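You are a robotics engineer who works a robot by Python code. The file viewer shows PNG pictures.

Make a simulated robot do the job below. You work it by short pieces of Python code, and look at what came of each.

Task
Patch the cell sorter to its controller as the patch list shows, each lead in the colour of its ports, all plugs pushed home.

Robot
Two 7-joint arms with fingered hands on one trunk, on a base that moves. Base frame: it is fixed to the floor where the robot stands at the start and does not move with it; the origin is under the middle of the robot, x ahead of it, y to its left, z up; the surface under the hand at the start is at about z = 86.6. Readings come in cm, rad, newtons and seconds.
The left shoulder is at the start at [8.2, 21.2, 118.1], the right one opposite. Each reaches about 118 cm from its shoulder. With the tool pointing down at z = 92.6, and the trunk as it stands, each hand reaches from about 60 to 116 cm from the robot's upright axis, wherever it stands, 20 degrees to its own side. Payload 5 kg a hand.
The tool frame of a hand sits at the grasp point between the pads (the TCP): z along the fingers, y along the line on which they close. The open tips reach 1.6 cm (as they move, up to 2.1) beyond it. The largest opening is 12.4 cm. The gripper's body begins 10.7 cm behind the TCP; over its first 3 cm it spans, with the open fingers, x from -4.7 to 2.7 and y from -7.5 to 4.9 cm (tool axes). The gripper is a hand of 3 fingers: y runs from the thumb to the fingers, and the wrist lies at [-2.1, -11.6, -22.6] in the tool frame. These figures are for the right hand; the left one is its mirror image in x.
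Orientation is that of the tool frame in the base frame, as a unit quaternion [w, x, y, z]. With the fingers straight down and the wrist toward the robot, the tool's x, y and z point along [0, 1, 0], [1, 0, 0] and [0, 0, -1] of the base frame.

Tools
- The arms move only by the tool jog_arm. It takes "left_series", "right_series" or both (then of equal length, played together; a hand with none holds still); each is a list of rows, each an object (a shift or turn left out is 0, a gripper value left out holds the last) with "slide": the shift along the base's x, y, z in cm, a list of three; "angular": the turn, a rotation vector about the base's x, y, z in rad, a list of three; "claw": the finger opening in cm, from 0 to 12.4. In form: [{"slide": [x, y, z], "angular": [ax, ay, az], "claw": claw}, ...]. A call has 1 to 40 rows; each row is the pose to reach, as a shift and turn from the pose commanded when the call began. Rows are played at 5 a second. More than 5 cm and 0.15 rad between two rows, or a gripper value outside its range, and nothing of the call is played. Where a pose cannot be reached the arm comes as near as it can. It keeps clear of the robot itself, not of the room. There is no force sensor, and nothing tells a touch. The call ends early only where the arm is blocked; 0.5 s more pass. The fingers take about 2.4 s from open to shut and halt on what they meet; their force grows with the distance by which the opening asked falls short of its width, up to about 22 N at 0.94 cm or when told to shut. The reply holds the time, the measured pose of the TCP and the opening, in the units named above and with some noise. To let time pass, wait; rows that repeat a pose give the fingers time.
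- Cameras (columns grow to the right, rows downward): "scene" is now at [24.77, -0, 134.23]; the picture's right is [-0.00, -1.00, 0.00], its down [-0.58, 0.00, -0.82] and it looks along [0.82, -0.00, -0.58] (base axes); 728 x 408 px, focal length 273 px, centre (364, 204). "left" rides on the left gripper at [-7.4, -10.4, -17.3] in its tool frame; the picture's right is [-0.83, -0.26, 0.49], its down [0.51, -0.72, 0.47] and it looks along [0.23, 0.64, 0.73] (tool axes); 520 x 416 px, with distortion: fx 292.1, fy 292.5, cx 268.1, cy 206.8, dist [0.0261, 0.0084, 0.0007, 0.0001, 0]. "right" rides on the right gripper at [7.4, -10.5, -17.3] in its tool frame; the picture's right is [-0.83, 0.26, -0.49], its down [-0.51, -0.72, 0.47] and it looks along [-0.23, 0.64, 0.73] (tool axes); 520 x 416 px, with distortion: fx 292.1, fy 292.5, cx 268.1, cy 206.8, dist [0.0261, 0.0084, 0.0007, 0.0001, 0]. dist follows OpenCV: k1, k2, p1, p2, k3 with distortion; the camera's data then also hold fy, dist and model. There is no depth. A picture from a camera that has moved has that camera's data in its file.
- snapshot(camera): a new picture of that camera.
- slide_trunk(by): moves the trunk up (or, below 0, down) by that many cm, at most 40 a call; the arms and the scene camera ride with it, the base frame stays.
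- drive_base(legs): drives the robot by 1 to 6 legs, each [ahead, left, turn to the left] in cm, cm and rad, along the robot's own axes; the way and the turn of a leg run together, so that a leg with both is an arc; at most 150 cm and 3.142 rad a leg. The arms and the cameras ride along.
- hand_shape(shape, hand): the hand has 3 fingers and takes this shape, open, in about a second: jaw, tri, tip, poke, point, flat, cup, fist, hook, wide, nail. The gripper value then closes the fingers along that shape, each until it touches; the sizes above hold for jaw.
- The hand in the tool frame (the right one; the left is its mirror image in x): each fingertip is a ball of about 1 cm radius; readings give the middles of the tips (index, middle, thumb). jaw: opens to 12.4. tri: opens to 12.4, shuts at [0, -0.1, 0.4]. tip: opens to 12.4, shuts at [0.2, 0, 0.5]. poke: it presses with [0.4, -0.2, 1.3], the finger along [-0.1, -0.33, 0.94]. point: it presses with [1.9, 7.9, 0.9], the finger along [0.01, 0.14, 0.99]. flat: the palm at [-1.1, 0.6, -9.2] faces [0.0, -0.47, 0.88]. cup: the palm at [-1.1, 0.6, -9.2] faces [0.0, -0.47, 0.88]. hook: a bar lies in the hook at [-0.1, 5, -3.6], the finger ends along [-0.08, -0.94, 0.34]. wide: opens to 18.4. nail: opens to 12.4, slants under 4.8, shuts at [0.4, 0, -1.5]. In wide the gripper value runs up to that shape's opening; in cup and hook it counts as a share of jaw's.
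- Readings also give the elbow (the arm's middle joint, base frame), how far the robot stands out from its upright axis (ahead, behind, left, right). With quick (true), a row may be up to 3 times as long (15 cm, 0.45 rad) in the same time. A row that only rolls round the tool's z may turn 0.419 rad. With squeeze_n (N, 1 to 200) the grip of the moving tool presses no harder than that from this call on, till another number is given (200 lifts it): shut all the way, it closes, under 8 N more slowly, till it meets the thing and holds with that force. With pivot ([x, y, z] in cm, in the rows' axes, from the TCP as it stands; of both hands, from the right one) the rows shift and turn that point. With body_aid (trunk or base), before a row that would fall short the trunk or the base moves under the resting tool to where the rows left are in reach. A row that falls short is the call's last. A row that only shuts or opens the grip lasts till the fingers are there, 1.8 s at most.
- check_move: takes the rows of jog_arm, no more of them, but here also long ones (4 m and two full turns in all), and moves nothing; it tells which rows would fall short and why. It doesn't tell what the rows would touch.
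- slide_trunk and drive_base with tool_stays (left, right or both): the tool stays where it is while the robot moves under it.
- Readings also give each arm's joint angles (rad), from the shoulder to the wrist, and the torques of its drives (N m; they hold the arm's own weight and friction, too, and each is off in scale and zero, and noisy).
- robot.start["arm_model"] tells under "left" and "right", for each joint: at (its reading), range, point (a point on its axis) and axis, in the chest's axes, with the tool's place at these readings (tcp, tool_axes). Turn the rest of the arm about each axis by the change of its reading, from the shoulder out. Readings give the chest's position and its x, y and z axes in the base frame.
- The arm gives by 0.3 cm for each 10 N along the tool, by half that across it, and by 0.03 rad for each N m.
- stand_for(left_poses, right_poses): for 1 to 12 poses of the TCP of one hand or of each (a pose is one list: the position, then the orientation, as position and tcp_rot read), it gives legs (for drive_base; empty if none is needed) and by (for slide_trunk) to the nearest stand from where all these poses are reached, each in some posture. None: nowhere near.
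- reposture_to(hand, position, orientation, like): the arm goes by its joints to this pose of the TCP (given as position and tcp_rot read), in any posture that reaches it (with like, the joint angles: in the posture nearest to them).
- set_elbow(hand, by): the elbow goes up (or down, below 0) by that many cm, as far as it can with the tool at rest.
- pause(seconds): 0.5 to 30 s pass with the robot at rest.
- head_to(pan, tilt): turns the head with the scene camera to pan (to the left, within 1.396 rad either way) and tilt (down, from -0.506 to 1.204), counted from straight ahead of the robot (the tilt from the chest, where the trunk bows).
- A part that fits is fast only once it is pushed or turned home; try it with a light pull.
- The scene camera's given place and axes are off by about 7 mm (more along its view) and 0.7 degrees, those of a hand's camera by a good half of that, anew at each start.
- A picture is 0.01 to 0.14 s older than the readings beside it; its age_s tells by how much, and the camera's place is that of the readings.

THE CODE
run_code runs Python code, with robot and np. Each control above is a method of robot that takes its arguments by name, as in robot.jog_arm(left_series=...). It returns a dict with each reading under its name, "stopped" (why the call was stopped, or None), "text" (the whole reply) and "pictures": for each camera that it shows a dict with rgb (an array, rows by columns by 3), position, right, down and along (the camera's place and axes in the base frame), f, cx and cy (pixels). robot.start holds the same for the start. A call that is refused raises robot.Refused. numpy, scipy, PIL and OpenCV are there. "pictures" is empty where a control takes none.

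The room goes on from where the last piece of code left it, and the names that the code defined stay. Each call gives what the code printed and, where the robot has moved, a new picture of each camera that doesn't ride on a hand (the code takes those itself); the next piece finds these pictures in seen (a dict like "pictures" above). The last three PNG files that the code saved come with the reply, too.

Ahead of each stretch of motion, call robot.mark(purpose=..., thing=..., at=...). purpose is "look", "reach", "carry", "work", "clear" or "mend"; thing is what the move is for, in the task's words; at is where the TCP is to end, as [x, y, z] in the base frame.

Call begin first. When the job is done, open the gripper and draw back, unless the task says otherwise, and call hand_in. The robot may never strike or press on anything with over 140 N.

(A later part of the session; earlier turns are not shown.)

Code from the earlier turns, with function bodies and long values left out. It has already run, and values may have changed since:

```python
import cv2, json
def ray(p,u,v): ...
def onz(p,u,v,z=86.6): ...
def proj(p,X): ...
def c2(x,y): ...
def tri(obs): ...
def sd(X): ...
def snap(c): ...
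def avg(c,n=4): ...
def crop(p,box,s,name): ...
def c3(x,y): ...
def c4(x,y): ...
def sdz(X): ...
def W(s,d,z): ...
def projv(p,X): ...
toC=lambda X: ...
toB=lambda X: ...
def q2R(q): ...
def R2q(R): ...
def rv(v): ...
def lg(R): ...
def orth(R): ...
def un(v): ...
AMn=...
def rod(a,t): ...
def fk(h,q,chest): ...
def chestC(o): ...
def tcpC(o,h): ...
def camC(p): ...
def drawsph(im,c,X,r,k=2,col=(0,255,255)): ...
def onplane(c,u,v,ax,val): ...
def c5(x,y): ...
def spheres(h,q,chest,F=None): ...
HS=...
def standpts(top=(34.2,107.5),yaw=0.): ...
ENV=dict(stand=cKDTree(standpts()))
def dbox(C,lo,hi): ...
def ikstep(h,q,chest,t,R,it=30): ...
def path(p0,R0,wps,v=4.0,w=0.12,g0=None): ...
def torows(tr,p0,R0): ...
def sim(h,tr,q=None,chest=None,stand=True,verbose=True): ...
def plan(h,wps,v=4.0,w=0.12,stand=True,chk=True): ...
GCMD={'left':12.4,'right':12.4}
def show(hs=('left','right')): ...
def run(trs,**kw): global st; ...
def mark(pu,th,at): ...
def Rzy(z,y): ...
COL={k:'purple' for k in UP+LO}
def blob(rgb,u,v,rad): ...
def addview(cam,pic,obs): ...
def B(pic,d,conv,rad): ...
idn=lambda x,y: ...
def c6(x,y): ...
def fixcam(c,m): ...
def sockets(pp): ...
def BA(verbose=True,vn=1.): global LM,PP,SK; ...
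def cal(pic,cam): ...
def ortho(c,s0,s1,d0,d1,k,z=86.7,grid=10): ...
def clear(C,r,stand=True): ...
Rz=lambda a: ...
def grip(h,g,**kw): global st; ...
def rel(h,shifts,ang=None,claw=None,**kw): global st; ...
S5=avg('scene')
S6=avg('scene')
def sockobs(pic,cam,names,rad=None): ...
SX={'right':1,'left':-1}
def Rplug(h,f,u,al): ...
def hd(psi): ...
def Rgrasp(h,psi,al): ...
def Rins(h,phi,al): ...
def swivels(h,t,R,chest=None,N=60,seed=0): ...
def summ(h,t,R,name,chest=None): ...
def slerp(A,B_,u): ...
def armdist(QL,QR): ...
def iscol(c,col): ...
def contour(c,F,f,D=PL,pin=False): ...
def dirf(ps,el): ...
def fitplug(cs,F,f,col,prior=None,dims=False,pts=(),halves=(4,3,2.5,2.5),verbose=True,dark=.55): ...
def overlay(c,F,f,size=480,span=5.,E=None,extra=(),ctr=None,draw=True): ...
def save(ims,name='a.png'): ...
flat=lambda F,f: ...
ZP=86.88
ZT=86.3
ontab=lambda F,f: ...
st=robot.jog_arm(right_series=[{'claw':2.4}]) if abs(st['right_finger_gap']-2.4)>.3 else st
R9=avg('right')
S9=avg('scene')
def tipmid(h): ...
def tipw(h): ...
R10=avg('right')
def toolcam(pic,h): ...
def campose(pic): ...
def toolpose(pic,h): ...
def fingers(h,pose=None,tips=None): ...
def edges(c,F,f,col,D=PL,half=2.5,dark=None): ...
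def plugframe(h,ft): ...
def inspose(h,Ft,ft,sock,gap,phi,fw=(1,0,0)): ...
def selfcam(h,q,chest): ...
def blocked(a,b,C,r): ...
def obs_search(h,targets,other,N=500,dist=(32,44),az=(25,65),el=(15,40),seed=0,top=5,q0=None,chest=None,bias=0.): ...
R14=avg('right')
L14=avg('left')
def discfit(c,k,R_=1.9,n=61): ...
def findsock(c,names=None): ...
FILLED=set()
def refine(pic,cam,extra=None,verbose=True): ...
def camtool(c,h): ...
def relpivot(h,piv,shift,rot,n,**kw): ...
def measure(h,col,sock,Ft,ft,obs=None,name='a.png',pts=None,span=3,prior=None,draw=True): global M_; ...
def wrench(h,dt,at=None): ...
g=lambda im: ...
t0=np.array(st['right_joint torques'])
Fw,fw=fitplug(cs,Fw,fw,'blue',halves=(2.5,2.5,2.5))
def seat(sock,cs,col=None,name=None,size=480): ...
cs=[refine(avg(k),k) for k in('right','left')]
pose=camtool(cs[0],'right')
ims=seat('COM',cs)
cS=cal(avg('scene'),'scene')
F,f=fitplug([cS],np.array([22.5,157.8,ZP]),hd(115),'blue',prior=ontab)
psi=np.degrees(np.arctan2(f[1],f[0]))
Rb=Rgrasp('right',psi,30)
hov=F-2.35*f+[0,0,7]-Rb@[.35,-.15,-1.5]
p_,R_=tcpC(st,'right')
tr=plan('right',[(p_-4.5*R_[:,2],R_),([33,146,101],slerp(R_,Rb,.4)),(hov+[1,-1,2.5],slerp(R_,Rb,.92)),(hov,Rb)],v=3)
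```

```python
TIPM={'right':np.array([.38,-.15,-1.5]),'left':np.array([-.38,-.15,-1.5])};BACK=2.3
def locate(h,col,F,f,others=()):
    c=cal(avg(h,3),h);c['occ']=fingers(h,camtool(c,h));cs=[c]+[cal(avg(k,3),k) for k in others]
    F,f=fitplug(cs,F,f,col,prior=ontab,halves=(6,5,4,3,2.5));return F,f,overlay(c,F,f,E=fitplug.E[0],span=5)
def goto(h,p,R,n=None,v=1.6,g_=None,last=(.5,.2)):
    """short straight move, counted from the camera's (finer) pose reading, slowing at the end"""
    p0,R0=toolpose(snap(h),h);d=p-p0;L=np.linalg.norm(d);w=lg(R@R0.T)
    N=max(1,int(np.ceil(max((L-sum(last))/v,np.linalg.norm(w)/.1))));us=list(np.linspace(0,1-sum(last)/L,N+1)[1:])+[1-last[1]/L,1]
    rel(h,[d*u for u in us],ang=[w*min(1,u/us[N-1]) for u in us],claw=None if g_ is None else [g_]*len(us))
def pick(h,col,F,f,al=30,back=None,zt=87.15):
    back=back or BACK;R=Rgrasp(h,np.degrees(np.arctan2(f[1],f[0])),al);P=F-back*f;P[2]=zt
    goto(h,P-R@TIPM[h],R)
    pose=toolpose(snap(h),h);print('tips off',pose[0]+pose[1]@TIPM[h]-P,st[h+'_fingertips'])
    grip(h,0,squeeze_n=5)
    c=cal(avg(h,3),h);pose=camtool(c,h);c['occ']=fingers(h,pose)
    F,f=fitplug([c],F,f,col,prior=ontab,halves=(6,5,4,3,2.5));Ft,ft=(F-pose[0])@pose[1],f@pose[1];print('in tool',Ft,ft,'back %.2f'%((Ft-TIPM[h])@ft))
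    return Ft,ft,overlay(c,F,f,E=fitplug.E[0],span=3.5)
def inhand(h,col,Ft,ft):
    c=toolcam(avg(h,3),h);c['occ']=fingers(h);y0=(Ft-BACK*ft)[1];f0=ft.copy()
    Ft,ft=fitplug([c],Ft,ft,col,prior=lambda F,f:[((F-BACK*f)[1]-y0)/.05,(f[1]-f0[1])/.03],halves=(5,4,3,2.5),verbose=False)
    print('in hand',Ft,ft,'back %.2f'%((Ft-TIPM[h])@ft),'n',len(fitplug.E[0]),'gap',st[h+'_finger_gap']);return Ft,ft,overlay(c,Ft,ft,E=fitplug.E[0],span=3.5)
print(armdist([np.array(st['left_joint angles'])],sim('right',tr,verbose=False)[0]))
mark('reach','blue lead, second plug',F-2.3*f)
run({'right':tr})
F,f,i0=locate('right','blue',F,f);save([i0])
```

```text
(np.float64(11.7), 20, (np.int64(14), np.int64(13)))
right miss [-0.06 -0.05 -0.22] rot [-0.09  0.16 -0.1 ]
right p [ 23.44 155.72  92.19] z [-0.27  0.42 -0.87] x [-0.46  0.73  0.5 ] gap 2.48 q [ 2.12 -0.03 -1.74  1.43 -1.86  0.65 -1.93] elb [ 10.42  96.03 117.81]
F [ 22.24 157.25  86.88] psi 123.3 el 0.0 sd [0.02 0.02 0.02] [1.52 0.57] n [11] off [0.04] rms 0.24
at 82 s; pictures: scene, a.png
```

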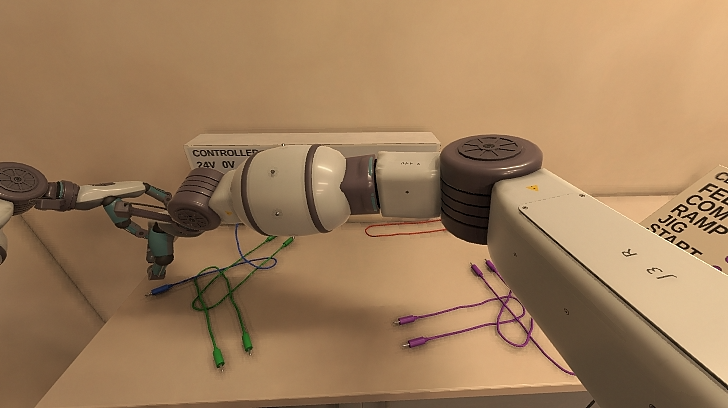

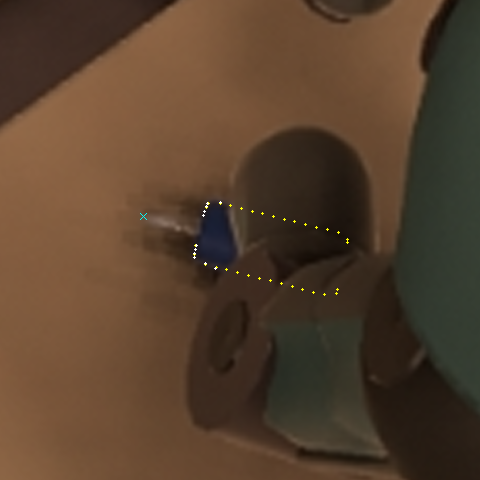

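```python
Ft,ft,i1=pick('right','blue',F,hd(122.8))
mark('carry','blue lead, second plug to 0V',SK['0V'])
rel('right',[[0,0,.8],[0,0,1.6],[0,0,2.6],[0,0,4]])
Ft,ft,i2=inhand('right','blue',Ft,ft)
save([i1,i2])
p_,R_=tcpC(st,'right');pi_,Ri=inspose('right',Ft,ft,SK['0V'],1.0,55)
trR=plan('right',[(p_+[1.5,-1,6],slerp(R_,Ri,.12)),([32,149,102],slerp(R_,Ri,.7)),(pi_-[3,0,-.2],Ri),(pi_,Ri)],v=2.5,w=.11)
print(projv(cal(snap('left'),'left'),SK['0V']-[1,0,0]))
```

```text
moved [ 0.07  0.16 -6.48] asked [-0.1   0.09 -6.73] rot [-0.08 -0.06  0.26] gap 2.48  
tips off [0.14 0.17 0.03] [[0.5, 2.23, -1.4], [-1.24, -0.42, -5.63], [0.31, -2.24, -1.64]]
gap 0.65 [[0.6, 1.11, -1.5], [-1.18, -0.35, -6.04], [0.29, -1.74, -1.69]] None
F [ 22.08 157.2   86.88] psi 127.6 el 0.1 sd [0.01 0.01 0.02] [0.64 0.55] n [24] off [-0.15] rms 0.25 
in tool [ 2.21 -0.5  -0.11] [ 0.87 -0.08  0.49] back 2.30
moved [-0.12  0.07  4.02] asked [0 0 4] rot [0. 0. 0.] gap 0.52  
in hand [ 2.16 -0.51 -0.03] [ 0.86 -0.09  0.5 ] back 2.30 n 22 gap 0.52
right rows 23 err 0.000 lim 0.26 q [ 1.99 -0.14 -1.24  1.07 -2.08  1.46 -0.01] elbow [  9.59 101.24 113.14] {'table': (9.3, 0, 13), 'panel': (6.4, 22, 14)}
  check: every row is in reach
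right fingertips at the last pose, as now bent (base frame): [[188.0, 25.7, 101.7], [184.0, 28.1, 105.2], [189.1, 26.7, 103.9]]
[337.31  35.73]
at 86 s; pictures: scene, a.png
```

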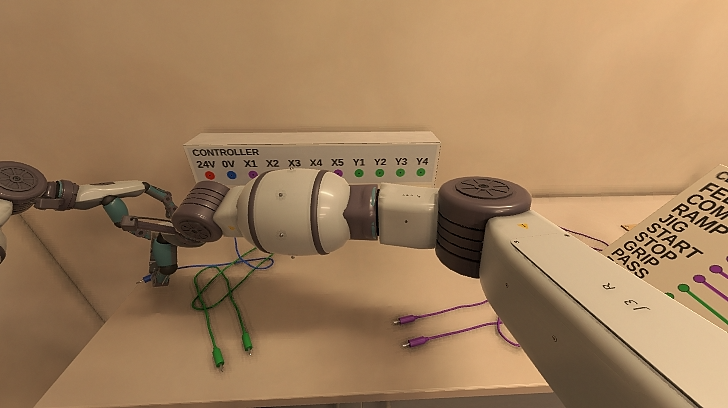

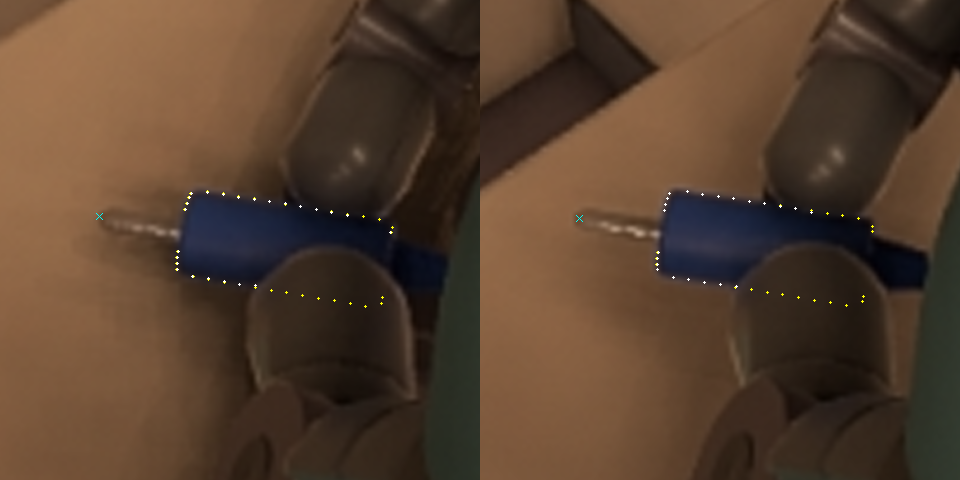

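```python
run({'right':trR},squeeze_n=10)
Ft,ft,i2=inhand('right','blue',Ft,ft)
Ft,ft=measure('right','blue','0V',Ft,ft)
```

```text
right miss [-0.15 -0.05  0.08] rot [-0.26 -0.33  0.27]
right p [ 43.42 146.34 101.71] z [ 0.5   0.68 -0.53] x [ 0.86 -0.45  0.23] gap 0.39 q [ 2.12 -0.11 -1.47  1.09 -1.87  1.33  0.05] elb [ 10.2   99.75 118.6 ]
in hand [ 2.21 -0.48  0.01] [ 0.88 -0.07  0.48] back 2.35 n 25 gap 0.39
F [ 45.44 145.57 102.59] psi -3.5 el 3.9 sd [0.01 0.01 0.02] [0.43 0.47] n [25, 22] off [-0.03  0.03] rms 0.43 
socks [3, 5] TIP [-1.02 -0.17  0.12] in tool [ 2.26 -0.53 -0.05] [ 0.9  -0.1   0.43] off tips [ 0.21 -0.04  0.65] gap 0.39
at 92 s; pictures: scene, a.png
```

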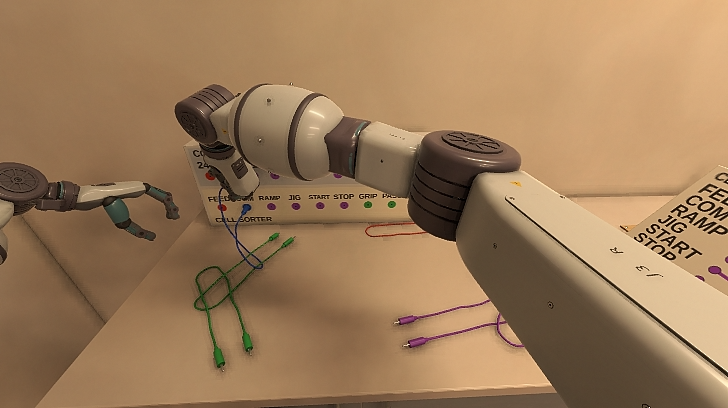

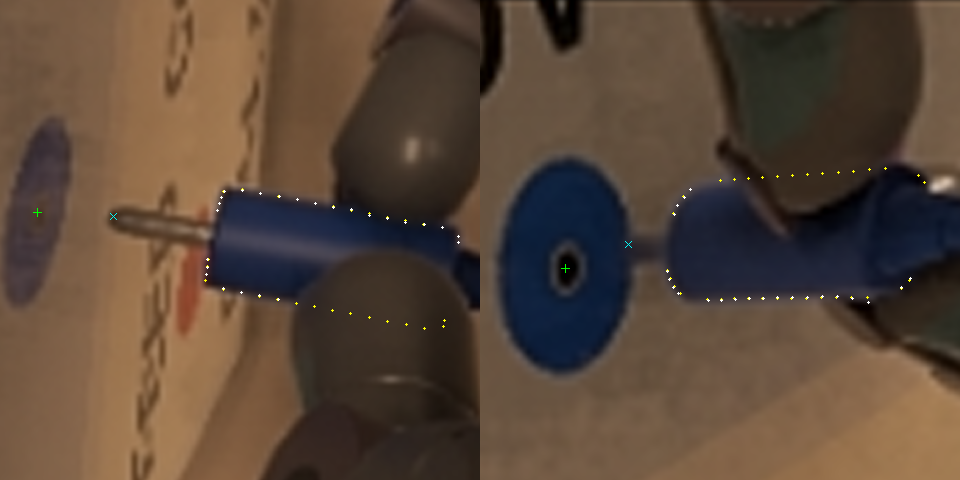

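```python
def align(h,sock,gap=.28,**kw):
    rot=np.cross(M_['fw'],[1,0,0]);sh=SK[sock]-[gap,0,0]-M_['tip'];n_=max(2,int(np.ceil(np.linalg.norm(rot)/.04)),int(np.ceil(np.linalg.norm(sh)/.5)))
    relpivot(h,M_['tip'],sh,rot,n_,**kw)
def force(h): F_,r_=wrench(h,np.array(st[h+'_joint torques'])-t0);print('force',F_,'j7 %.2f'%r_[6]);return F_
mark('work','blue plug into 0V',tcpC(st,'right')[0]+[2.3,0,0])
align('right','0V',squeeze_n=20)
Ft,ft=measure('right','blue','0V',Ft,ft);t0=np.array(st['right_joint torques'])
```

```text
moved [0.63 0.14 0.11] asked [ 0.63 -0.03  0.11] rot [-0.12  4.05  3.3 ] gap 0.36  
F [ 46.07 145.76 102.49] psi -0.4 el -1.7 sd [0.01 0.01 0.02] [0.45 0.48] n [24, 17] off [0.01 0.06] rms 0.62 
socks [1, 3] TIP [-0.38  0.09 -0.11] in tool [ 2.21 -0.44  0.01] [ 0.9  -0.08  0.44] off tips [0.17 0.01 0.69] gap 0.36
at 93 s; pictures: scene, a.png
```

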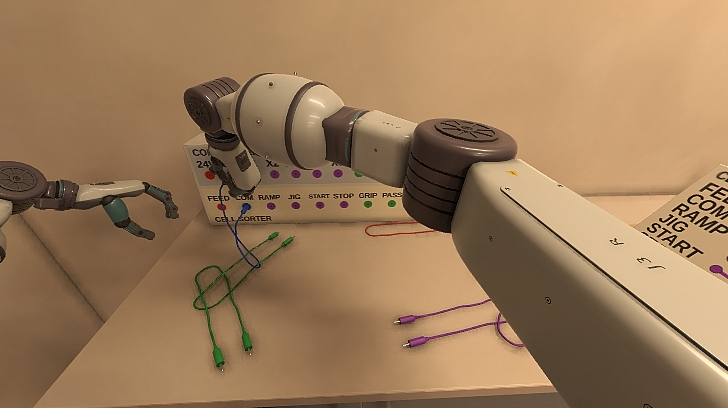

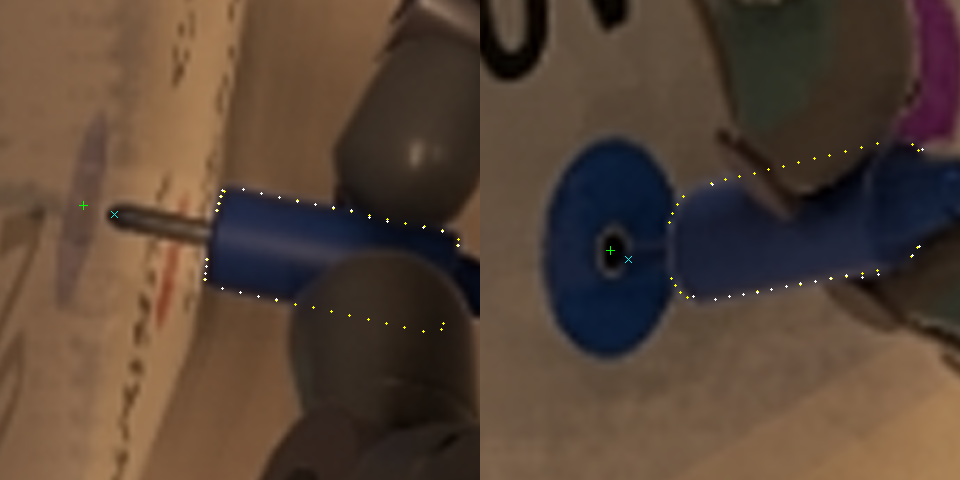

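```python
def ingrip(h,col,Ft,ft,sock,name='a.png',obs=None):
    """depth of a plug that is in its socket: fit with the axis held on the socket"""
    obs=[{'right':'left','left':'right'}[h]] if obs is None else obs
    cs=[refine(avg(k,3),k,verbose=False) for k in[h]+obs];pose=camtool(cs[0],h)
    for c in cs:c['occ']=fingers(h,pose)
    F0,f0=pose[0]+pose[1]@Ft,pose[1]@ft;F0[0]=min(F0[0],SK[sock][0])
    Fw,fw=fitplug(cs,F0,f0,col,prior=lambda F,f:np.r_[(F-F0)/.3,(f-f0)/.08],halves=(3.5,3,2.5,2.5),verbose=False)
    Ft2,ft2=(Fw-pose[0])@pose[1],fw@pose[1]
    print('face',Fw-SK[sock],'dir',fw[1:]*57.3,'back %.2f'%((Ft2-TIPM[h])@ft2),'n',[len(e_) for e_ in fitplug.E],'gap',st[h+'_finger_gap'])
    save([g(overlay(c,Fw,fw,span=3,extra=[SK[sock]],ctr=Fw-fw*1,E=E,size=480)) for c,E in zip(cs,fitplug.E)],name);return Ft2,ft2
lat=(SK['0V']-M_['tip'])*[0,1,1]*.85
rel('right',[lat+[.15,0,0],lat+[.45,0,0],lat+[.8,0,0],lat+[1.2,0,0]]);force('right')
Ft,ft=ingrip('right','blue',Ft,ft,'0V','a.png')
```

```text
moved [ 0.98 -0.12  0.  ] asked [ 1.2  -0.07  0.09] rot [ 0.28 -0.08  0.07] gap 0.32  
force [ 5.4   1.69 -2.65] j7 -0.05
right no sockets
face [-0.57  0.06  0.12] dir [-0.64  1.63] back 2.23 n [19, 14] gap 0.32
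at 94 s; pictures: scene, a.png
```

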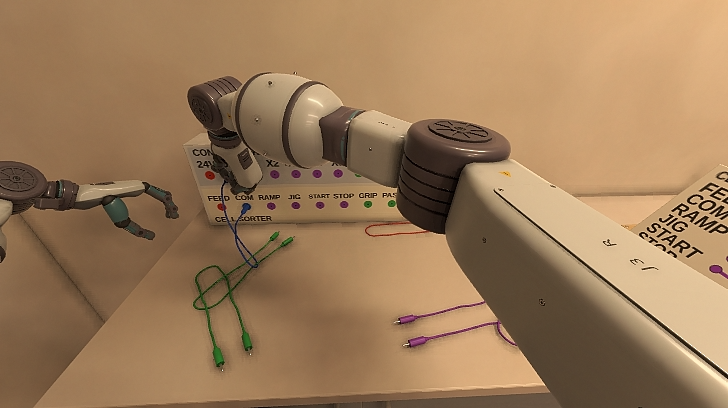

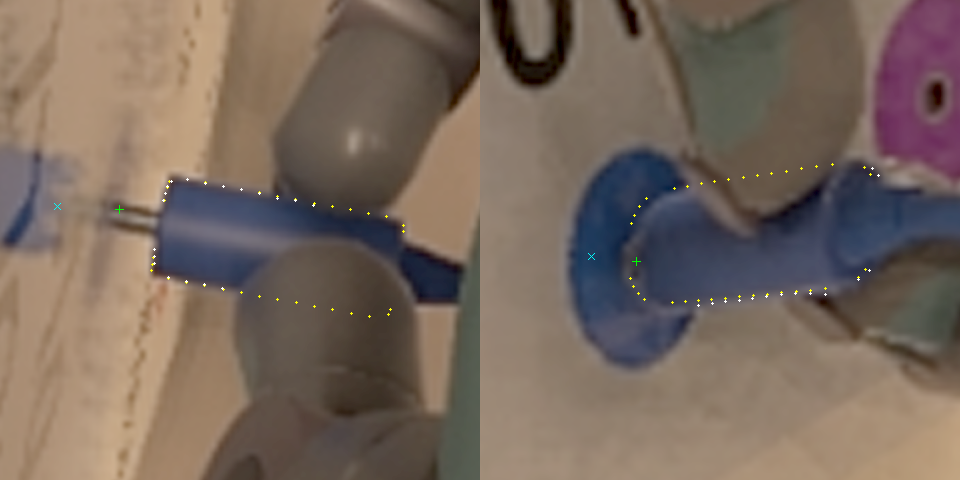

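```python
rel('right',[[.4,-.03,.02],[.8,-.07,.04],[1.2,-.11,.05],[1.5,-.15,.05]]);force('right')
Ft,ft=ingrip('right','blue',Ft-.3*ft,ft,'0V','a.png')
```

```text
moved [ 1.28 -0.1   0.08] asked [ 1.5  -0.15  0.05] rot [-0.09  0.09  0.1 ] gap 0.22  
force [12.34  2.08 -0.78] j7 0.11
right no sockets
face [-0.01 -0.04  0.05] dir [-1.35  1.7 ] back 1.68 n [11, 15] gap 0.22
at 95 s; pictures: scene, a.png
```

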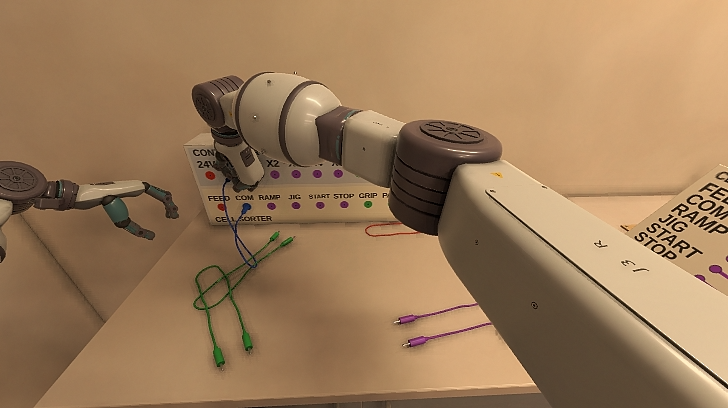

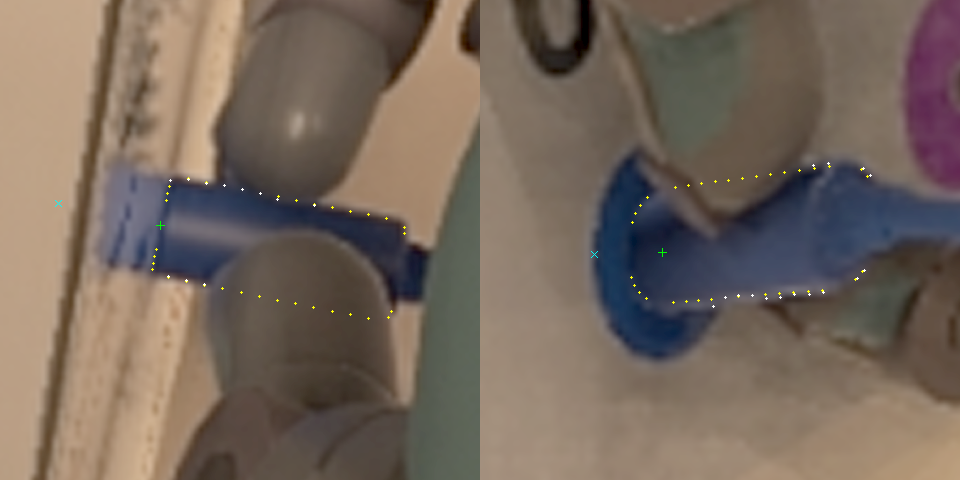

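```python
def release(h,sock,pull=.62,obs=None,open_=2.3):
    rel(h,[[-pull*.55,.06*SX[h],0],[-pull,.12*SX[h],0]]);force(h)
    mark('clear',COL[sock]+' plug in '+sock,tcpC(st,h)[0]-5*tcpC(st,h)[1][:,2]);FILLED.add(sock);grip(h,open_)
    obs=[{'right':'left','left':'right'}[h]] if obs is None else obs
    cs=[refine(avg(k,3),k,verbose=False) for k in[h]+obs];pose=camtool(cs[0],h)
    for c in cs:c['occ']=fingers(h,pose)
    return seat(sock,cs,size=400)
save(release('right','0V'))
HN=np.array([[.5,2.2,-1.4,.9],[.6,4,-3.1,1.25],[.9,4.5,-6,1.3],[1.3,2.8,-10.3,1.8],[-1.5,3.6,-4.3,1.3],[-1.4,1,-3.8,1.2],[-1.7,2.8,-10,1.8],[.3,-2.3,-1.6,1],[.3,-4.6,-3,1.45],[0,-4.9,-7,1.7]])
ims=[]
for c,pose in((cal(L14,'left'),toolpose(R14,'right')),(cal(R10,'right'),toolpose(R10,'right')),(cal(S9,'scene'),toolpose(R9,'right'))):
    im=overlay(c,pose[0],pose[1][:,2],span=10,ctr=pose[0]-5*pose[1][:,2],size=520,draw=False);im=g(im);M=overlay.M
    for v in np.vstack([HN,HS]):
        X=pose[0]+pose[1]@v[:3];uv=M@np.r_[projv(c,X),1]
        if np.isfinite(uv).all() and np.abs(uv).max()<3000:cv2.circle(im,tuple(int(x) for x in uv),int(v[3]*c['f']/((X-c['position'])@c['along'])*M[0,0]),(0,255,255),1)
    ims.append(im)
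save(ims,'b.png')
```

```text
moved [-0.05  0.02 -0.07] asked [-0.62  0.12  0.  ] rot [-0.24 -0.07 -0.02] gap 0.17  
force [-1.83 -3.54 -2.97] j7 -0.11
gap 2.38 [[0.47, 2.13, -1.41], [-1.37, -0.47, -5.71], [0.26, -2.26, -1.67]] None
right no sockets
0V gap -0.01 rear edge pts 5
at 98 s; pictures: scene, a.png, b.png
```

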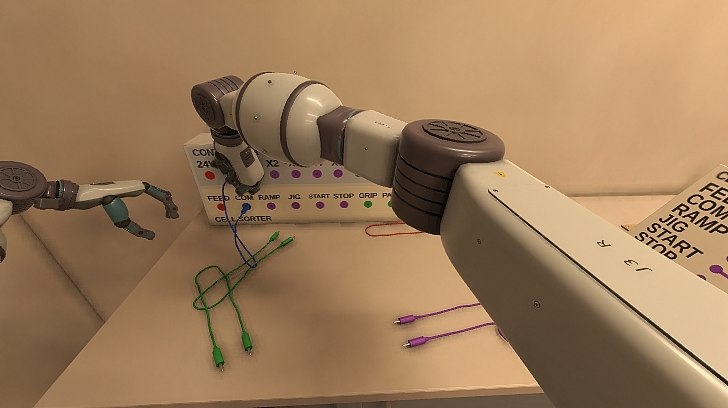

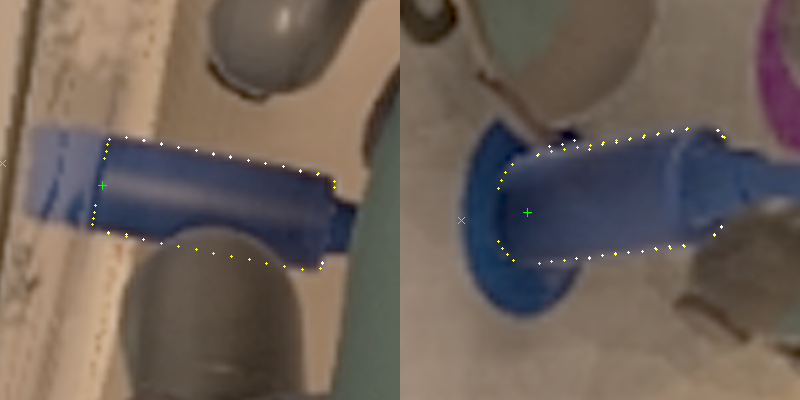

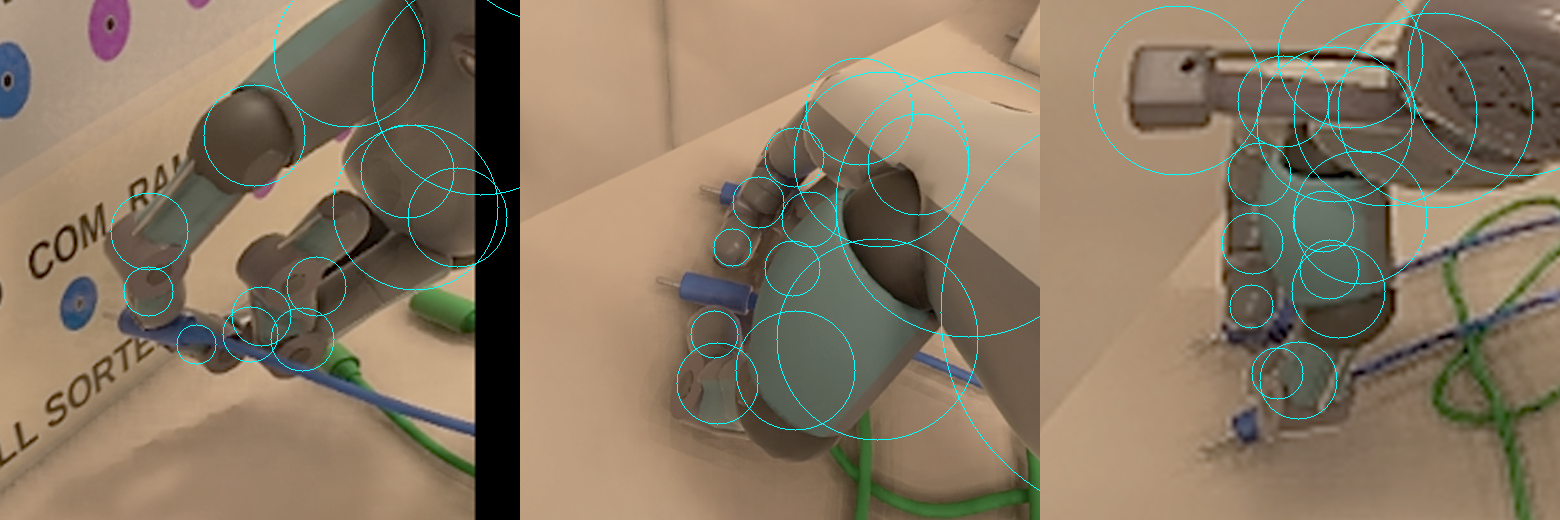

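```python
HS=np.array([[-2.1,-8.3,-18.2,3.8],[-1.2,-5,-14.5,3.5],[-1,-1,-12,3.3],[0,-4.8,-10,2.4],[7.4,-10.7,-18.3,2.1],[3.5,-10.5,-19.5,2.0],
 [.6,4,-3.1,1.25],[.9,4.5,-6,1.3],[1.3,2.8,-10.3,1.9],[-1.5,4.1,-4.3,1.3],[-1.4,1,-3.8,1.2],[-1.7,2.8,-10,1.9],[.3,-4.6,-3,1.45],[0,-4.9,-7,1.7]])
NAMES=['ua1','ua2','ua3','elb','f1','f2','f3','f4','w1','w2','j7','palm1','palm2','thbase','cam','brk','iDIP','iPIP','iMCP','mPIP','mDIP','mMCP','tIP','tMCP']
SKIP=set()
def clear(C,r,stand=True):
    D={'table':dbox(C,[0.5,-100,0],[60,164,ZT]),'panel':dbox(C,[47.8,90.2,0],[60,155.7,110.9]),'wall':59.5-C[:,0],'board':dbox(C,[5,-60,0],[60,34,95])}
    if stand and ENV.get('stand') is not None: D['stand']=ENV['stand'].query(C)[0]
    ks=[k for k in FILLED if k not in SKIP]
    if ks:
        Q=np.array([SK[k]-[b,0,dz] for k in ks for b,dz in((.6,0),(1.5,0),(2.5,0),(3.6,0),(5,.2))]);rr=np.tile([.62,.62,.62,.4,.2],len(ks))
        D['plugs']=(np.linalg.norm(C[:,None]-Q[None],axis=2)-rr).min(1)
    return {k:v-r for k,v in D.items()}
def sim(h,tr,q=None,chest=None,stand=True,verbose=True):
    q=np.array(st[h+'_joint angles'] if q is None else q);chest=chest or chestC(st);worst={};em=0;lm=9;lo,hi=AMn[h]['rng'].T;Q=[]
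    for i,(p_,R_,g_) in enumerate(tr):
        q,er=ikstep(h,q,chest,p_,R_);em=max(em,er);lm=min(lm,np.minimum(q-lo,hi-q).min());Q.append(q)
        D=clear(*spheres(h,q,chest),stand);D['selfcam']=np.array([selfcam(h,q,chest)])
        for k,v in D.items():
            if k not in worst or v.min()<worst[k][0]:worst[k]=(round(float(v.min()),1),i,NAMES[int(v.argmin())])
    if verbose:print(h,'rows',len(tr),'err %.3f lim %.2f'%(em,lm),'q',q,'elbow',fk(h,q,chest)[2][3].round(),{k:v for k,v in worst.items() if v[0]<6})
    return np.array(Q),em,worst
def plan(h,wps,v=4.0,w=0.12,stand=True,chk=True,g0=None):
    p0,R0=tcpC(st,h);tr=path(p0,R0,wps,v,w,g0=GCMD[h]);sim(h,tr,stand=stand)
    if chk:
        rows=torows(tr,p0,R0);k=int(np.ceil(len(rows)/40));rows=rows[::-1][::k][::-1]
        print('  check:',robot.check_move(**{h+'_series':rows})['text'].split('\n')[0][:400])
    return tr
def armdist(QL,QR):
    N=max(len(QL),len(QR));ch=chestC(st);best=(99,)
    for i in range(N):
        a,ra=spheres('left',QL[min(i,len(QL)-1)],ch);b,rb=spheres('right',QR[min(i,len(QR)-1)],ch)
        D=np.linalg.norm(a[:,None]-b[None],axis=2)-ra[:,None]-rb[None];j=np.unravel_index(D.argmin(),D.shape);best=min(best,(round(float(D.min()),1),i,NAMES[j[0]],NAMES[j[1]]))
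    return best
def both(trL,trR): print('arms',armdist(sim('left',trL,verbose=False)[0],sim('right',trR,verbose=False)[0]))
def wait(h,k): return [(*tcpC(st,h),GCMD[h])]*k
cS=cal(avg('scene'),'scene')
Fr,fr=fitplug([cal(S6,'scene'),cal(S5,'scene')],np.array([43,83,ZP]),hd(-83),'red',prior=ontab)
psi=np.degrees(np.arctan2(fr[1],fr[0]));Rr=Rgrasp('left',psi+9,25);Pg=Fr-2.3*fr;Pg[2]=87.15;pg=Pg-Rr@TIPM['left'];hov=pg+[-3,-1,7]
p_,R_=tcpC(st,'left')
trL=plan('left',[(p_+[-8,0,6],R_),([22,140,102],slerp(R_,Rr,.4)),([28,100,100],slerp(R_,Rr,.9)),(hov,Rr)])
sim('left',trL+path(hov,Rr,[(pg,Rr)]))
Rw=Rzy([.14,.34,-.93],[.7,.7,0])
p_,R_=tcpC(st,'right')
trR=plan('right',[(p_-4.5*R_[:,2],R_),([27,125,110],slerp(R_,Rw,.35)),([4,88,112],Rw)])
both(wait('left',6)+trL,trR)
```

```text
F [42.9  82.76 86.88] psi -85.1 el -0.0 sd [0.06 0.04 0.02] [1.9  0.57] n [29, 30] off [0.16 0.15] rms 0.34 
left rows 27 err 0.000 lim 0.23 q [ 1.62 -0.03 -1.    1.39  0.35 -1.46  1.47] elbow [  7. 129.  97.] {'table': (1.2, 18, 'elb'), 'panel': (3.9, 26, 'mPIP'), 'selfcam': (3.6, 0, 'ua1')}
  check: left hand would fall short: row 18, 19, 20, 21, 22, 23, 24, 25, 26, 27 (row 18: the arm would meet the other arm; short by 4.3 cm and 0.035 rad; another posture of the arm reaches the last pose; with body_aid the robot looks for a place from which the rows are in reach)
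left rows 29 err 0.000 lim 0.23 q [ 1.58 -0.02 -1.03  1.28  0.32 -1.31  1.46] elbow [  6. 130.  95.] {'table': (0.7, 28, 'tIP'), 'panel': (0.8, 28, 'mPIP'), 'selfcam': (3.6, 0, 'ua1')}
right rows 24 err 0.144 lim 0.02 q [ 2.95  1.66 -2.06  2.41 -1.22  0.86 -2.98] elbow [-39.  45. 116.] {'panel': (1.3, 0, 'tIP'), 'plugs': (2.4, 0, 'mDIP')}
  check: every row is in reach
arms (7.8, 28, 'w1', 'iDIP')
at 98 s; pictures: scene
```

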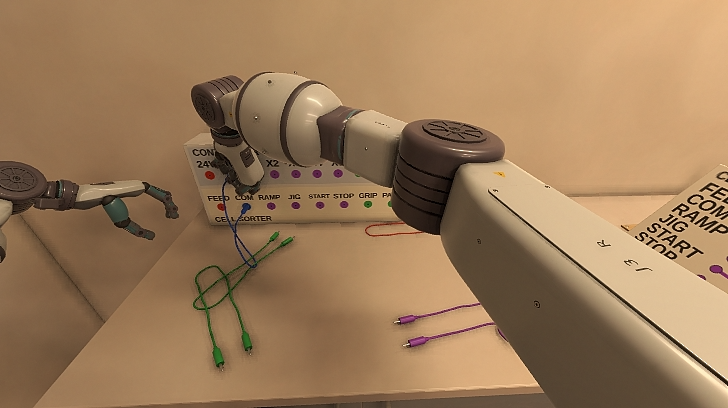

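```python
def raise_elbow(h,q,by,chest=None):
    ch=chest or chestC(st);q=np.array(q,float);t,R,P,A=fk(h,q,ch);z0=P[3][2]
    for _ in range(200):
        tt,RR,P,A=fk(h,q,ch)
        if (P[3][2]-z0)*np.sign(by)>=abs(by):break
        J=np.vstack([np.cross(A,tt-P).T/30,A.T]);nl=np.linalg.svd(J)[2][-1];dz=np.cross(A[:3],P[3]-P[:3])[:,2]@nl[:3]
        q=ikstep(h,q+.02*nl*np.sign(dz*by),ch,t,R)[0]
    return q
qL=raise_elbow('left',st['left_joint angles'],18);print(qL)
QL=sim('left',trL+path(hov,Rr,[(pg,Rr)]),q=qL)[0]
FtL,ftL=np.array([-2.3,-.45,-.2]),un([-.91,-.08,.41])
ot=[]
for k in('FEED','24V'):
    pi_,Ri=inspose('left',FtL,ftL,SK[k],0,55);Q=sim('left',path(pg,Rr,[(pg+[-8,5,8],Rr),([25,125,102],slerp(Rr,Ri,.5)),(pi_-[5,0,0],Ri),(pi_,Ri),(pi_+[1.8,0,0],Ri)]),q=QL[-1])[0];ot.append(spheres('left',Q[-2],chestC(st)))
ob=obs_search('right',[SK['FEED']-[1,0,0],SK['24V']-[1,0,0]],ot,N=6000,az=(35,68),el=(10,32),dist=(30,44),bias=.3,q0=[1.6,.6,-1,1.7,-2,1.3,-2.2])
```

```text
[ 2.16  1.26 -1.81  1.34  2.42 -0.66 -0.72]
left rows 29 err 0.000 lim 0.22 q [ 2.07  0.06 -1.79  1.28  0.84 -1.01  1.95] elbow [ 12. 133. 115.] {'table': (0.7, 28, 'tIP'), 'panel': (0.8, 28, 'mPIP'), 'selfcam': (4.7, 0, 'ua1')}
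left rows 25 err 0.000 lim 0.33 q [ 2.04  1.02 -1.56  1.38  1.66 -1.16  2.31] elbow [ -6. 173. 116.] {'table': (1.9, 0, 'tIP'), 'panel': (0.7, 24, 'tIP'), 'plugs': (4.7, 24, 'tIP')}
left rows 24 err 0.000 lim 0.33 q [ 2.16  1.02 -1.52  1.37  1.68 -1.31  2.32] elbow [ -6. 173. 119.] {'table': (1.9, 0, 'tIP'), 'panel': (0.7, 23, 'tIP'), 'plugs': (4.4, 23, 'tIP')}
2.32 [ 36.81 131.1   92.37] [ 1.62  0.28 -1.    1.49 -2.06  1.12 -2.15] {'az': 59, 'el': 25, 'D': 34, 'cl': np.float64(3.7), 'm': np.float64(0.68), 'sc': np.float64(10.8), 'ad': np.float64(14.7), 'vis': np.float64(1.7), 'ang': np.float64(0.25), 'uv': [[157.0, 126.0], [96.0, 31.0]]}
2.43 [ 34.09 133.38  92.86] [ 1.62  0.25 -1.03  1.6  -2.22  1.24 -1.78] {'az': 52, 'el': 28, 'D': 33, 'cl': np.float64(3.7), 'm': np.float64(0.65), 'sc': np.float64(11.9), 'ad': np.float64(13.8), 'vis': np.float64(1.2), 'ang': np.float64(0.29), 'uv': [[146.0, 129.0], [68.0, 37.0]]}
2.45 [ 37.78 135.3   93.84] [ 1.62  0.21 -1.01  1.52 -2.26  1.15 -1.78] {'az': 55, 'el': 30, 'D': 31, 'cl': np.float64(3.3), 'm': np.float64(0.6), 'sc': np.float64(11.9), 'ad': np.float64(10.6), 'vis': np.float64(1.1), 'ang': np.float64(0.37), 'uv': [[154.0, 177.0], [76.0, 99.0]]}
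2.46 [ 35.18 134.16  93.25] [ 1.6   0.22 -0.95  1.41 -1.88  1.17 -2.08] {'az': 63, 'el': 27, 'D': 33, 'cl': np.float64(3.3), 'm': np.float64(0.62), 'sc': np.float64(11.0), 'ad': np.float64(12.5), 'vis': np.float64(1.7), 'ang': np.float64(0.42), 'uv': [[184.0, 125.0], [103.0, 48.0]]}
2.53 [ 36.5  131.03  95.5 ] [ 1.62  0.29 -0.97  1.57 -2.12  1.14 -1.96] {'az': 58, 'el': 28, 'D': 36, 'cl': np.float64(4.1), 'm': np.float64(0.69), 'sc': np.float64(11.4), 'ad': np.float64(14.8), 'vis': np.float64(1.5), 'ang': np.float64(0.32), 'uv': [[156.0, 163.0], [94.0, 91.0]]}
at 98 s; pictures: none, as the robot has not moved
```

```python
OBR=ob[0][1:3];Rw=OBR[1]
mark('reach','red lead, first plug',pg)
st=robot.set_elbow(hand='left',by=15);show(['left'])
p_,R_=tcpC(st,'right')
trR=plan('right',[(p_-4.5*R_[:,2],R_),([27,124,108],slerp(R_,Rw,.35)),([8,82,108],Rw)])
p_,R_=tcpC(st,'left');hov=pg+[-3,-1,7]
trL=wait('left',7)+plan('left',[(p_+[-8,0,6],R_),([22,140,103],slerp(R_,Rr,.4)),([30,102,100],slerp(R_,Rr,.9)),(hov,Rr)],chk=False)
both(trL,trR)
def chk2(trs):
    N=max(len(t) for t in trs.values());k=int(np.ceil(N/40))
    print('check:',robot.check_move(**{h+'_series':torows(list(t)+[t[-1]]*(N-len(t)),*tcpC(st,h))[::-1][::k][::-1] for h,t in trs.items()})['text'].split('fingertips')[0][:500])
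chk2({'left':trL,'right':trR})
```

```text
left p [ 39.9  163.45  92.54] z [ 0.14 -0.34 -0.93] x [ 0.47  0.85 -0.24] gap 4.93 q [ 1.87  1.26 -1.43  1.34  2.24 -0.72 -0.62] elb [-16.49 179.2  114.49]
right rows 20 err 0.000 lim 0.23 q [ 2.11  1.58 -1.4   2.16 -1.09  1.02 -2.63] elbow [-36.  45. 119.] {'panel': (1.3, 0, 'tIP'), 'plugs': (2.4, 0, 'mDIP')}
  check: every row is in reach
left rows 27 err 0.000 lim 0.24 q [ 1.97  0.09 -1.51  1.38  0.73 -1.24  1.83] elbow [ 12. 134. 112.] {'panel': (3.9, 26, 'mPIP'), 'selfcam': (4.6, 0, 'ua1')}
arms (8.8, 33, 'w1', 'iDIP')
check: every row is in reach
left
at 100 s; pictures: scene
```

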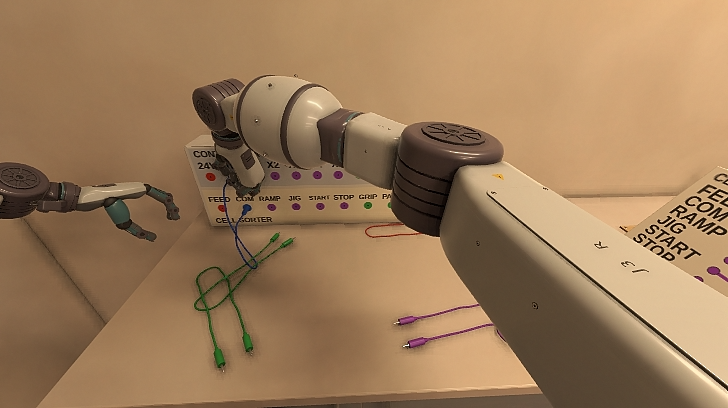

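```python
hov=pg+[-5,-1.5,7];p_,R_=tcpC(st,'left')
trL=wait('left',7)+plan('left',[(p_+[-8,0,6],R_),([22,140,103],slerp(R_,Rr,.4)),([29,102,100],slerp(R_,Rr,.9)),(hov,Rr)],chk=False)
run({'left':trL,'right':trR})
st=robot.hand_shape(shape='nail',hand='left');GCMD['left']=12.4;print(st['left_fingertips'])
F,f,i0=locate('left','red',Fr,fr)
save([i0,cv2.resize(snap('left')['rgb'],(600,480))])
```

```text
left rows 27 err 0.000 lim 0.24 q [ 1.96  0.09 -1.51  1.43  0.72 -1.27  1.86] elbow [ 12. 134. 112.] {'panel': (5.9, 26, 'iPIP'), 'selfcam': (4.6, 0, 'ua1')}
left miss [-0.08  0.05  0.03] rot [ 0.27 -0.32 -0.19]
right miss [ 0.08 -0.01  0.12] rot [0.34 0.09 0.22]
left p [37.84 83.36 92.66] z [ 0.11 -0.41 -0.91] x [-0.21  0.88 -0.42] gap 4.92 q [ 1.98  0.09 -1.52  1.44  0.73 -1.27  1.87] elb [ 11.63 134.37 111.71]
right p [  8.08  81.99 108.12] z [-0.26  0.58 -0.77] x [-0.09  0.78  0.62] gap 2.37 q [ 2.06  1.58 -1.33  2.15 -1.08  1.03 -2.63] elb [-36.12  44.96 118.96]
[[-0.02, 7.09, 0.29], [1.33, -0.39, -5.21], [0.02, -7.0, 0.17]]
F [43.09 82.53 86.88] psi -84.7 el 0.0 sd [0.02 0.01 0.02] [0.66 0.56] n [36] off [0.06] rms 0.31
at 109 s; pictures: scene, a.png
```

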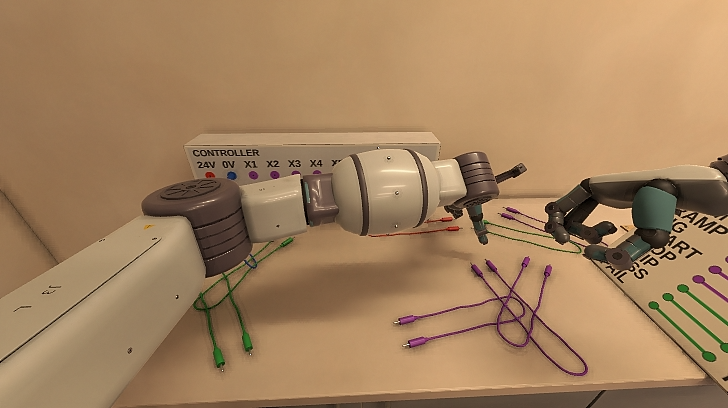

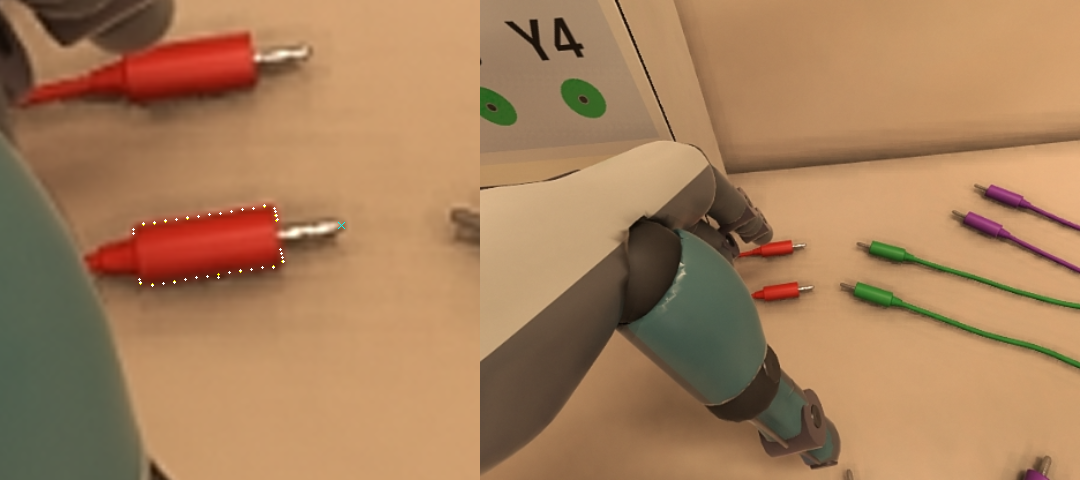

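```python
def grasp_pose(h,F,f,al=30,dy=0,back=None,zt=87.15):
    R=Rgrasp(h,np.degrees(np.arctan2(f[1],f[0]))+dy,al);P=F-(back or BACK)*f;P[2]=zt;return P-R@TIPM[h],R
def descend(h,p,R,up=2.2,v=1.6,g_=None):
    """curve in to a point over the goal, then straight down; counted from the camera's pose reading"""
    p0,R0=toolpose(snap(h),h);tr=path(p0,R0,[(p+[0,0,up],R,g_)],v=v,w=.1,g0=GCMD[h])
    tr+=[(p+[0,0,z],R,tr[-1][2]) for z in(up*.5,.35,0)]
    off=tcpC(st,h)[0]-p0;dR=R0.T@tcpC(st,h)[1];sim(h,tr[-3:],q=sim(h,tr,verbose=False)[0][-3])
    rel(h,[x[0]-p0 for x in tr],ang=[lg(x[1]@R0.T) for x in tr],claw=[x[2] for x in tr])
def pick(h,col,F,f,al=30,dy=0,back=None,zt=87.15,v=1.6,g_=None):
    p,R=grasp_pose(h,F,f,al,dy,back,zt);descend(h,p,R,v=v,g_=g_)
    pose=toolpose(snap(h),h);print('tips off',pose[0]-p,st[h+'_fingertips'])
    grip(h,0,squeeze_n=5)
    c=cal(avg(h,3),h);pose=camtool(c,h);c['occ']=fingers(h,pose)
    F,f=fitplug([c],F,un(f+.5*(hd(np.degrees(np.arctan2(f[1],f[0]))+dy+5*SX[h])-f)),col,prior=ontab,halves=(6,5,4,3,2.5));Ft,ft=(F-pose[0])@pose[1],f@pose[1];print('in tool',Ft,ft,'back %.2f'%((Ft-TIPM[h])@ft))
    return Ft,ft,overlay(c,F,f,E=fitplug.E[0],span=3.5,size=400)
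Ft,ft,i1=pick('left','red',F,f,al=26,dy=6,v=.6,g_=2.4)
save([i1])
```

```text
left rows 3 err 0.000 lim 0.49 q [ 1.9   0.09 -1.55  1.27  0.7  -1.07  1.77] elbow [ 11. 134. 108.] {'table': (0.7, 2, 'tIP'), 'panel': (0.8, 0, 'mPIP')}
moved [ 5.34  1.18 -7.13] asked [ 5.33  1.18 -7.12] rot [-1.45  0.21 -1.93] gap 2.44  
tips off [0.03 0.2  0.04] [[-0.46, 2.21, -1.44], [1.37, -0.45, -5.74], [-0.33, -2.32, -1.65]]
gap 1.29 [[-0.45, 1.4, -1.39], [1.37, -0.45, -5.74], [-0.39, -1.84, -1.74]] None
F [43.09 82.68 86.88] psi -84.7 el -0.0 sd [0.02 0.01 0.02] [0.56 0.56] n [27] off [-0.12] rms 0.21 
in tool [-2.33 -0.37 -0.22] [-0.89 -0.11  0.44] back 2.33
at 116 s; pictures: scene, a.png
```

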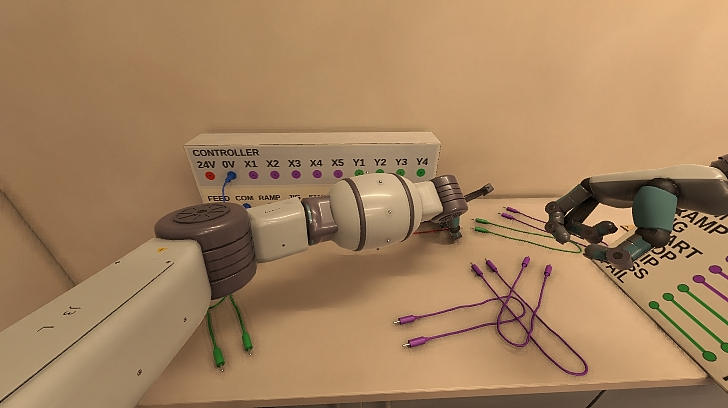

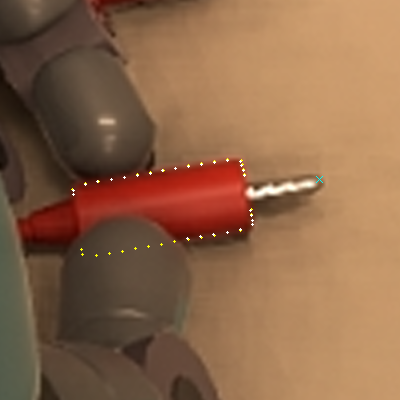

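```python
grip('left',0,squeeze_n=7)
Ft,ft,i2=inhand('left','red',Ft,ft);save([i2])
```

```text
gap 0.73 [[-0.56, 1.15, -1.58], [1.29, -0.39, -6.2], [-0.38, -1.61, -1.74]] None
in hand [-2.32 -0.38 -0.19] [-0.89 -0.11  0.43] back 2.33 n 27 gap 0.73
at 117 s; pictures: scene, a.png
```

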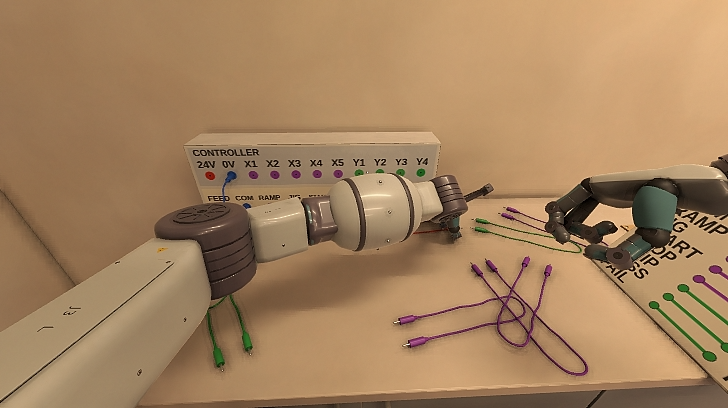

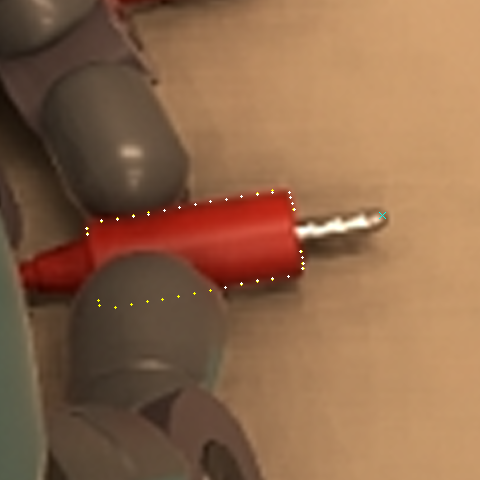

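```python
mark('carry','red lead, first plug to FEED',SK['FEED'])
rel('left',[[0,0,.8],[-.2,0,1.6],[-.6,0,2.6],[-1.4,0,4]])
Ft,ft,i2=inhand('left','red',Ft,ft);save([i2])
p_,R_=tcpC(st,'left');pi_,Ri=inspose('left',Ft,ft,SK['FEED'],1.0,55)
trL=plan('left',[(p_+[-8,4,9],R_),([21,115,104],slerp(R_,Ri,.3)),([18,142,102],slerp(R_,Ri,.7)),([30,152,96],slerp(R_,Ri,.97)),(pi_-[3,0,-.2],Ri),(pi_,Ri)],v=3.3,w=.11,chk=False)
sim('left',trL+path(pi_,Ri,[(pi_+[2.9,0,0],Ri)]))
OBR=ob[4][1:3];p_,R_=tcpC(st,'right')
trR=wait('right',len(trL)-19)+plan('right',[([24,112,104],slerp(R_,OBR[1],.5)),OBR],v=3.6,chk=False)
both(trL,trR);chk2({'left':trL,'right':trR})
```

```text
moved [-1.26  0.16  4.14] asked [-1.4  0.   4. ] rot [-0.02 -0.11  0.02] gap 0.53  
in hand [-2.23 -0.4  -0.04] [-0.89 -0.12  0.45] back 2.33 n 27 gap 0.53
left rows 32 err 0.000 lim 0.17 q [ 1.78  1.05 -1.18  1.49  1.47 -1.3   2.43] elbow [ -8. 174. 110.] {'table': (2.9, 31, 'iDIP'), 'panel': (2.5, 0, 'mPIP'), 'plugs': (4.8, 31, 'tIP')}
left rows 33 err 0.000 lim 0.17 q [ 1.8   0.99 -1.18  1.39  1.46 -1.3   2.39] elbow [ -6. 172. 110.] {'table': (2.9, 32, 'iDIP'), 'panel': (0.6, 32, 'tIP'), 'plugs': (4.6, 32, 'tIP')}
right rows 17 err 0.000 lim 0.34 q [ 1.99  0.41 -1.51  1.56 -1.85  0.77 -1.76] elbow [  7.  75. 112.] {'panel': (4.3, 16, 'iPIP')}
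arms (9.9, 3, 'cam', 'iPIP')
check: every row is in reach
left
at 118 s; pictures: scene, a.png
```

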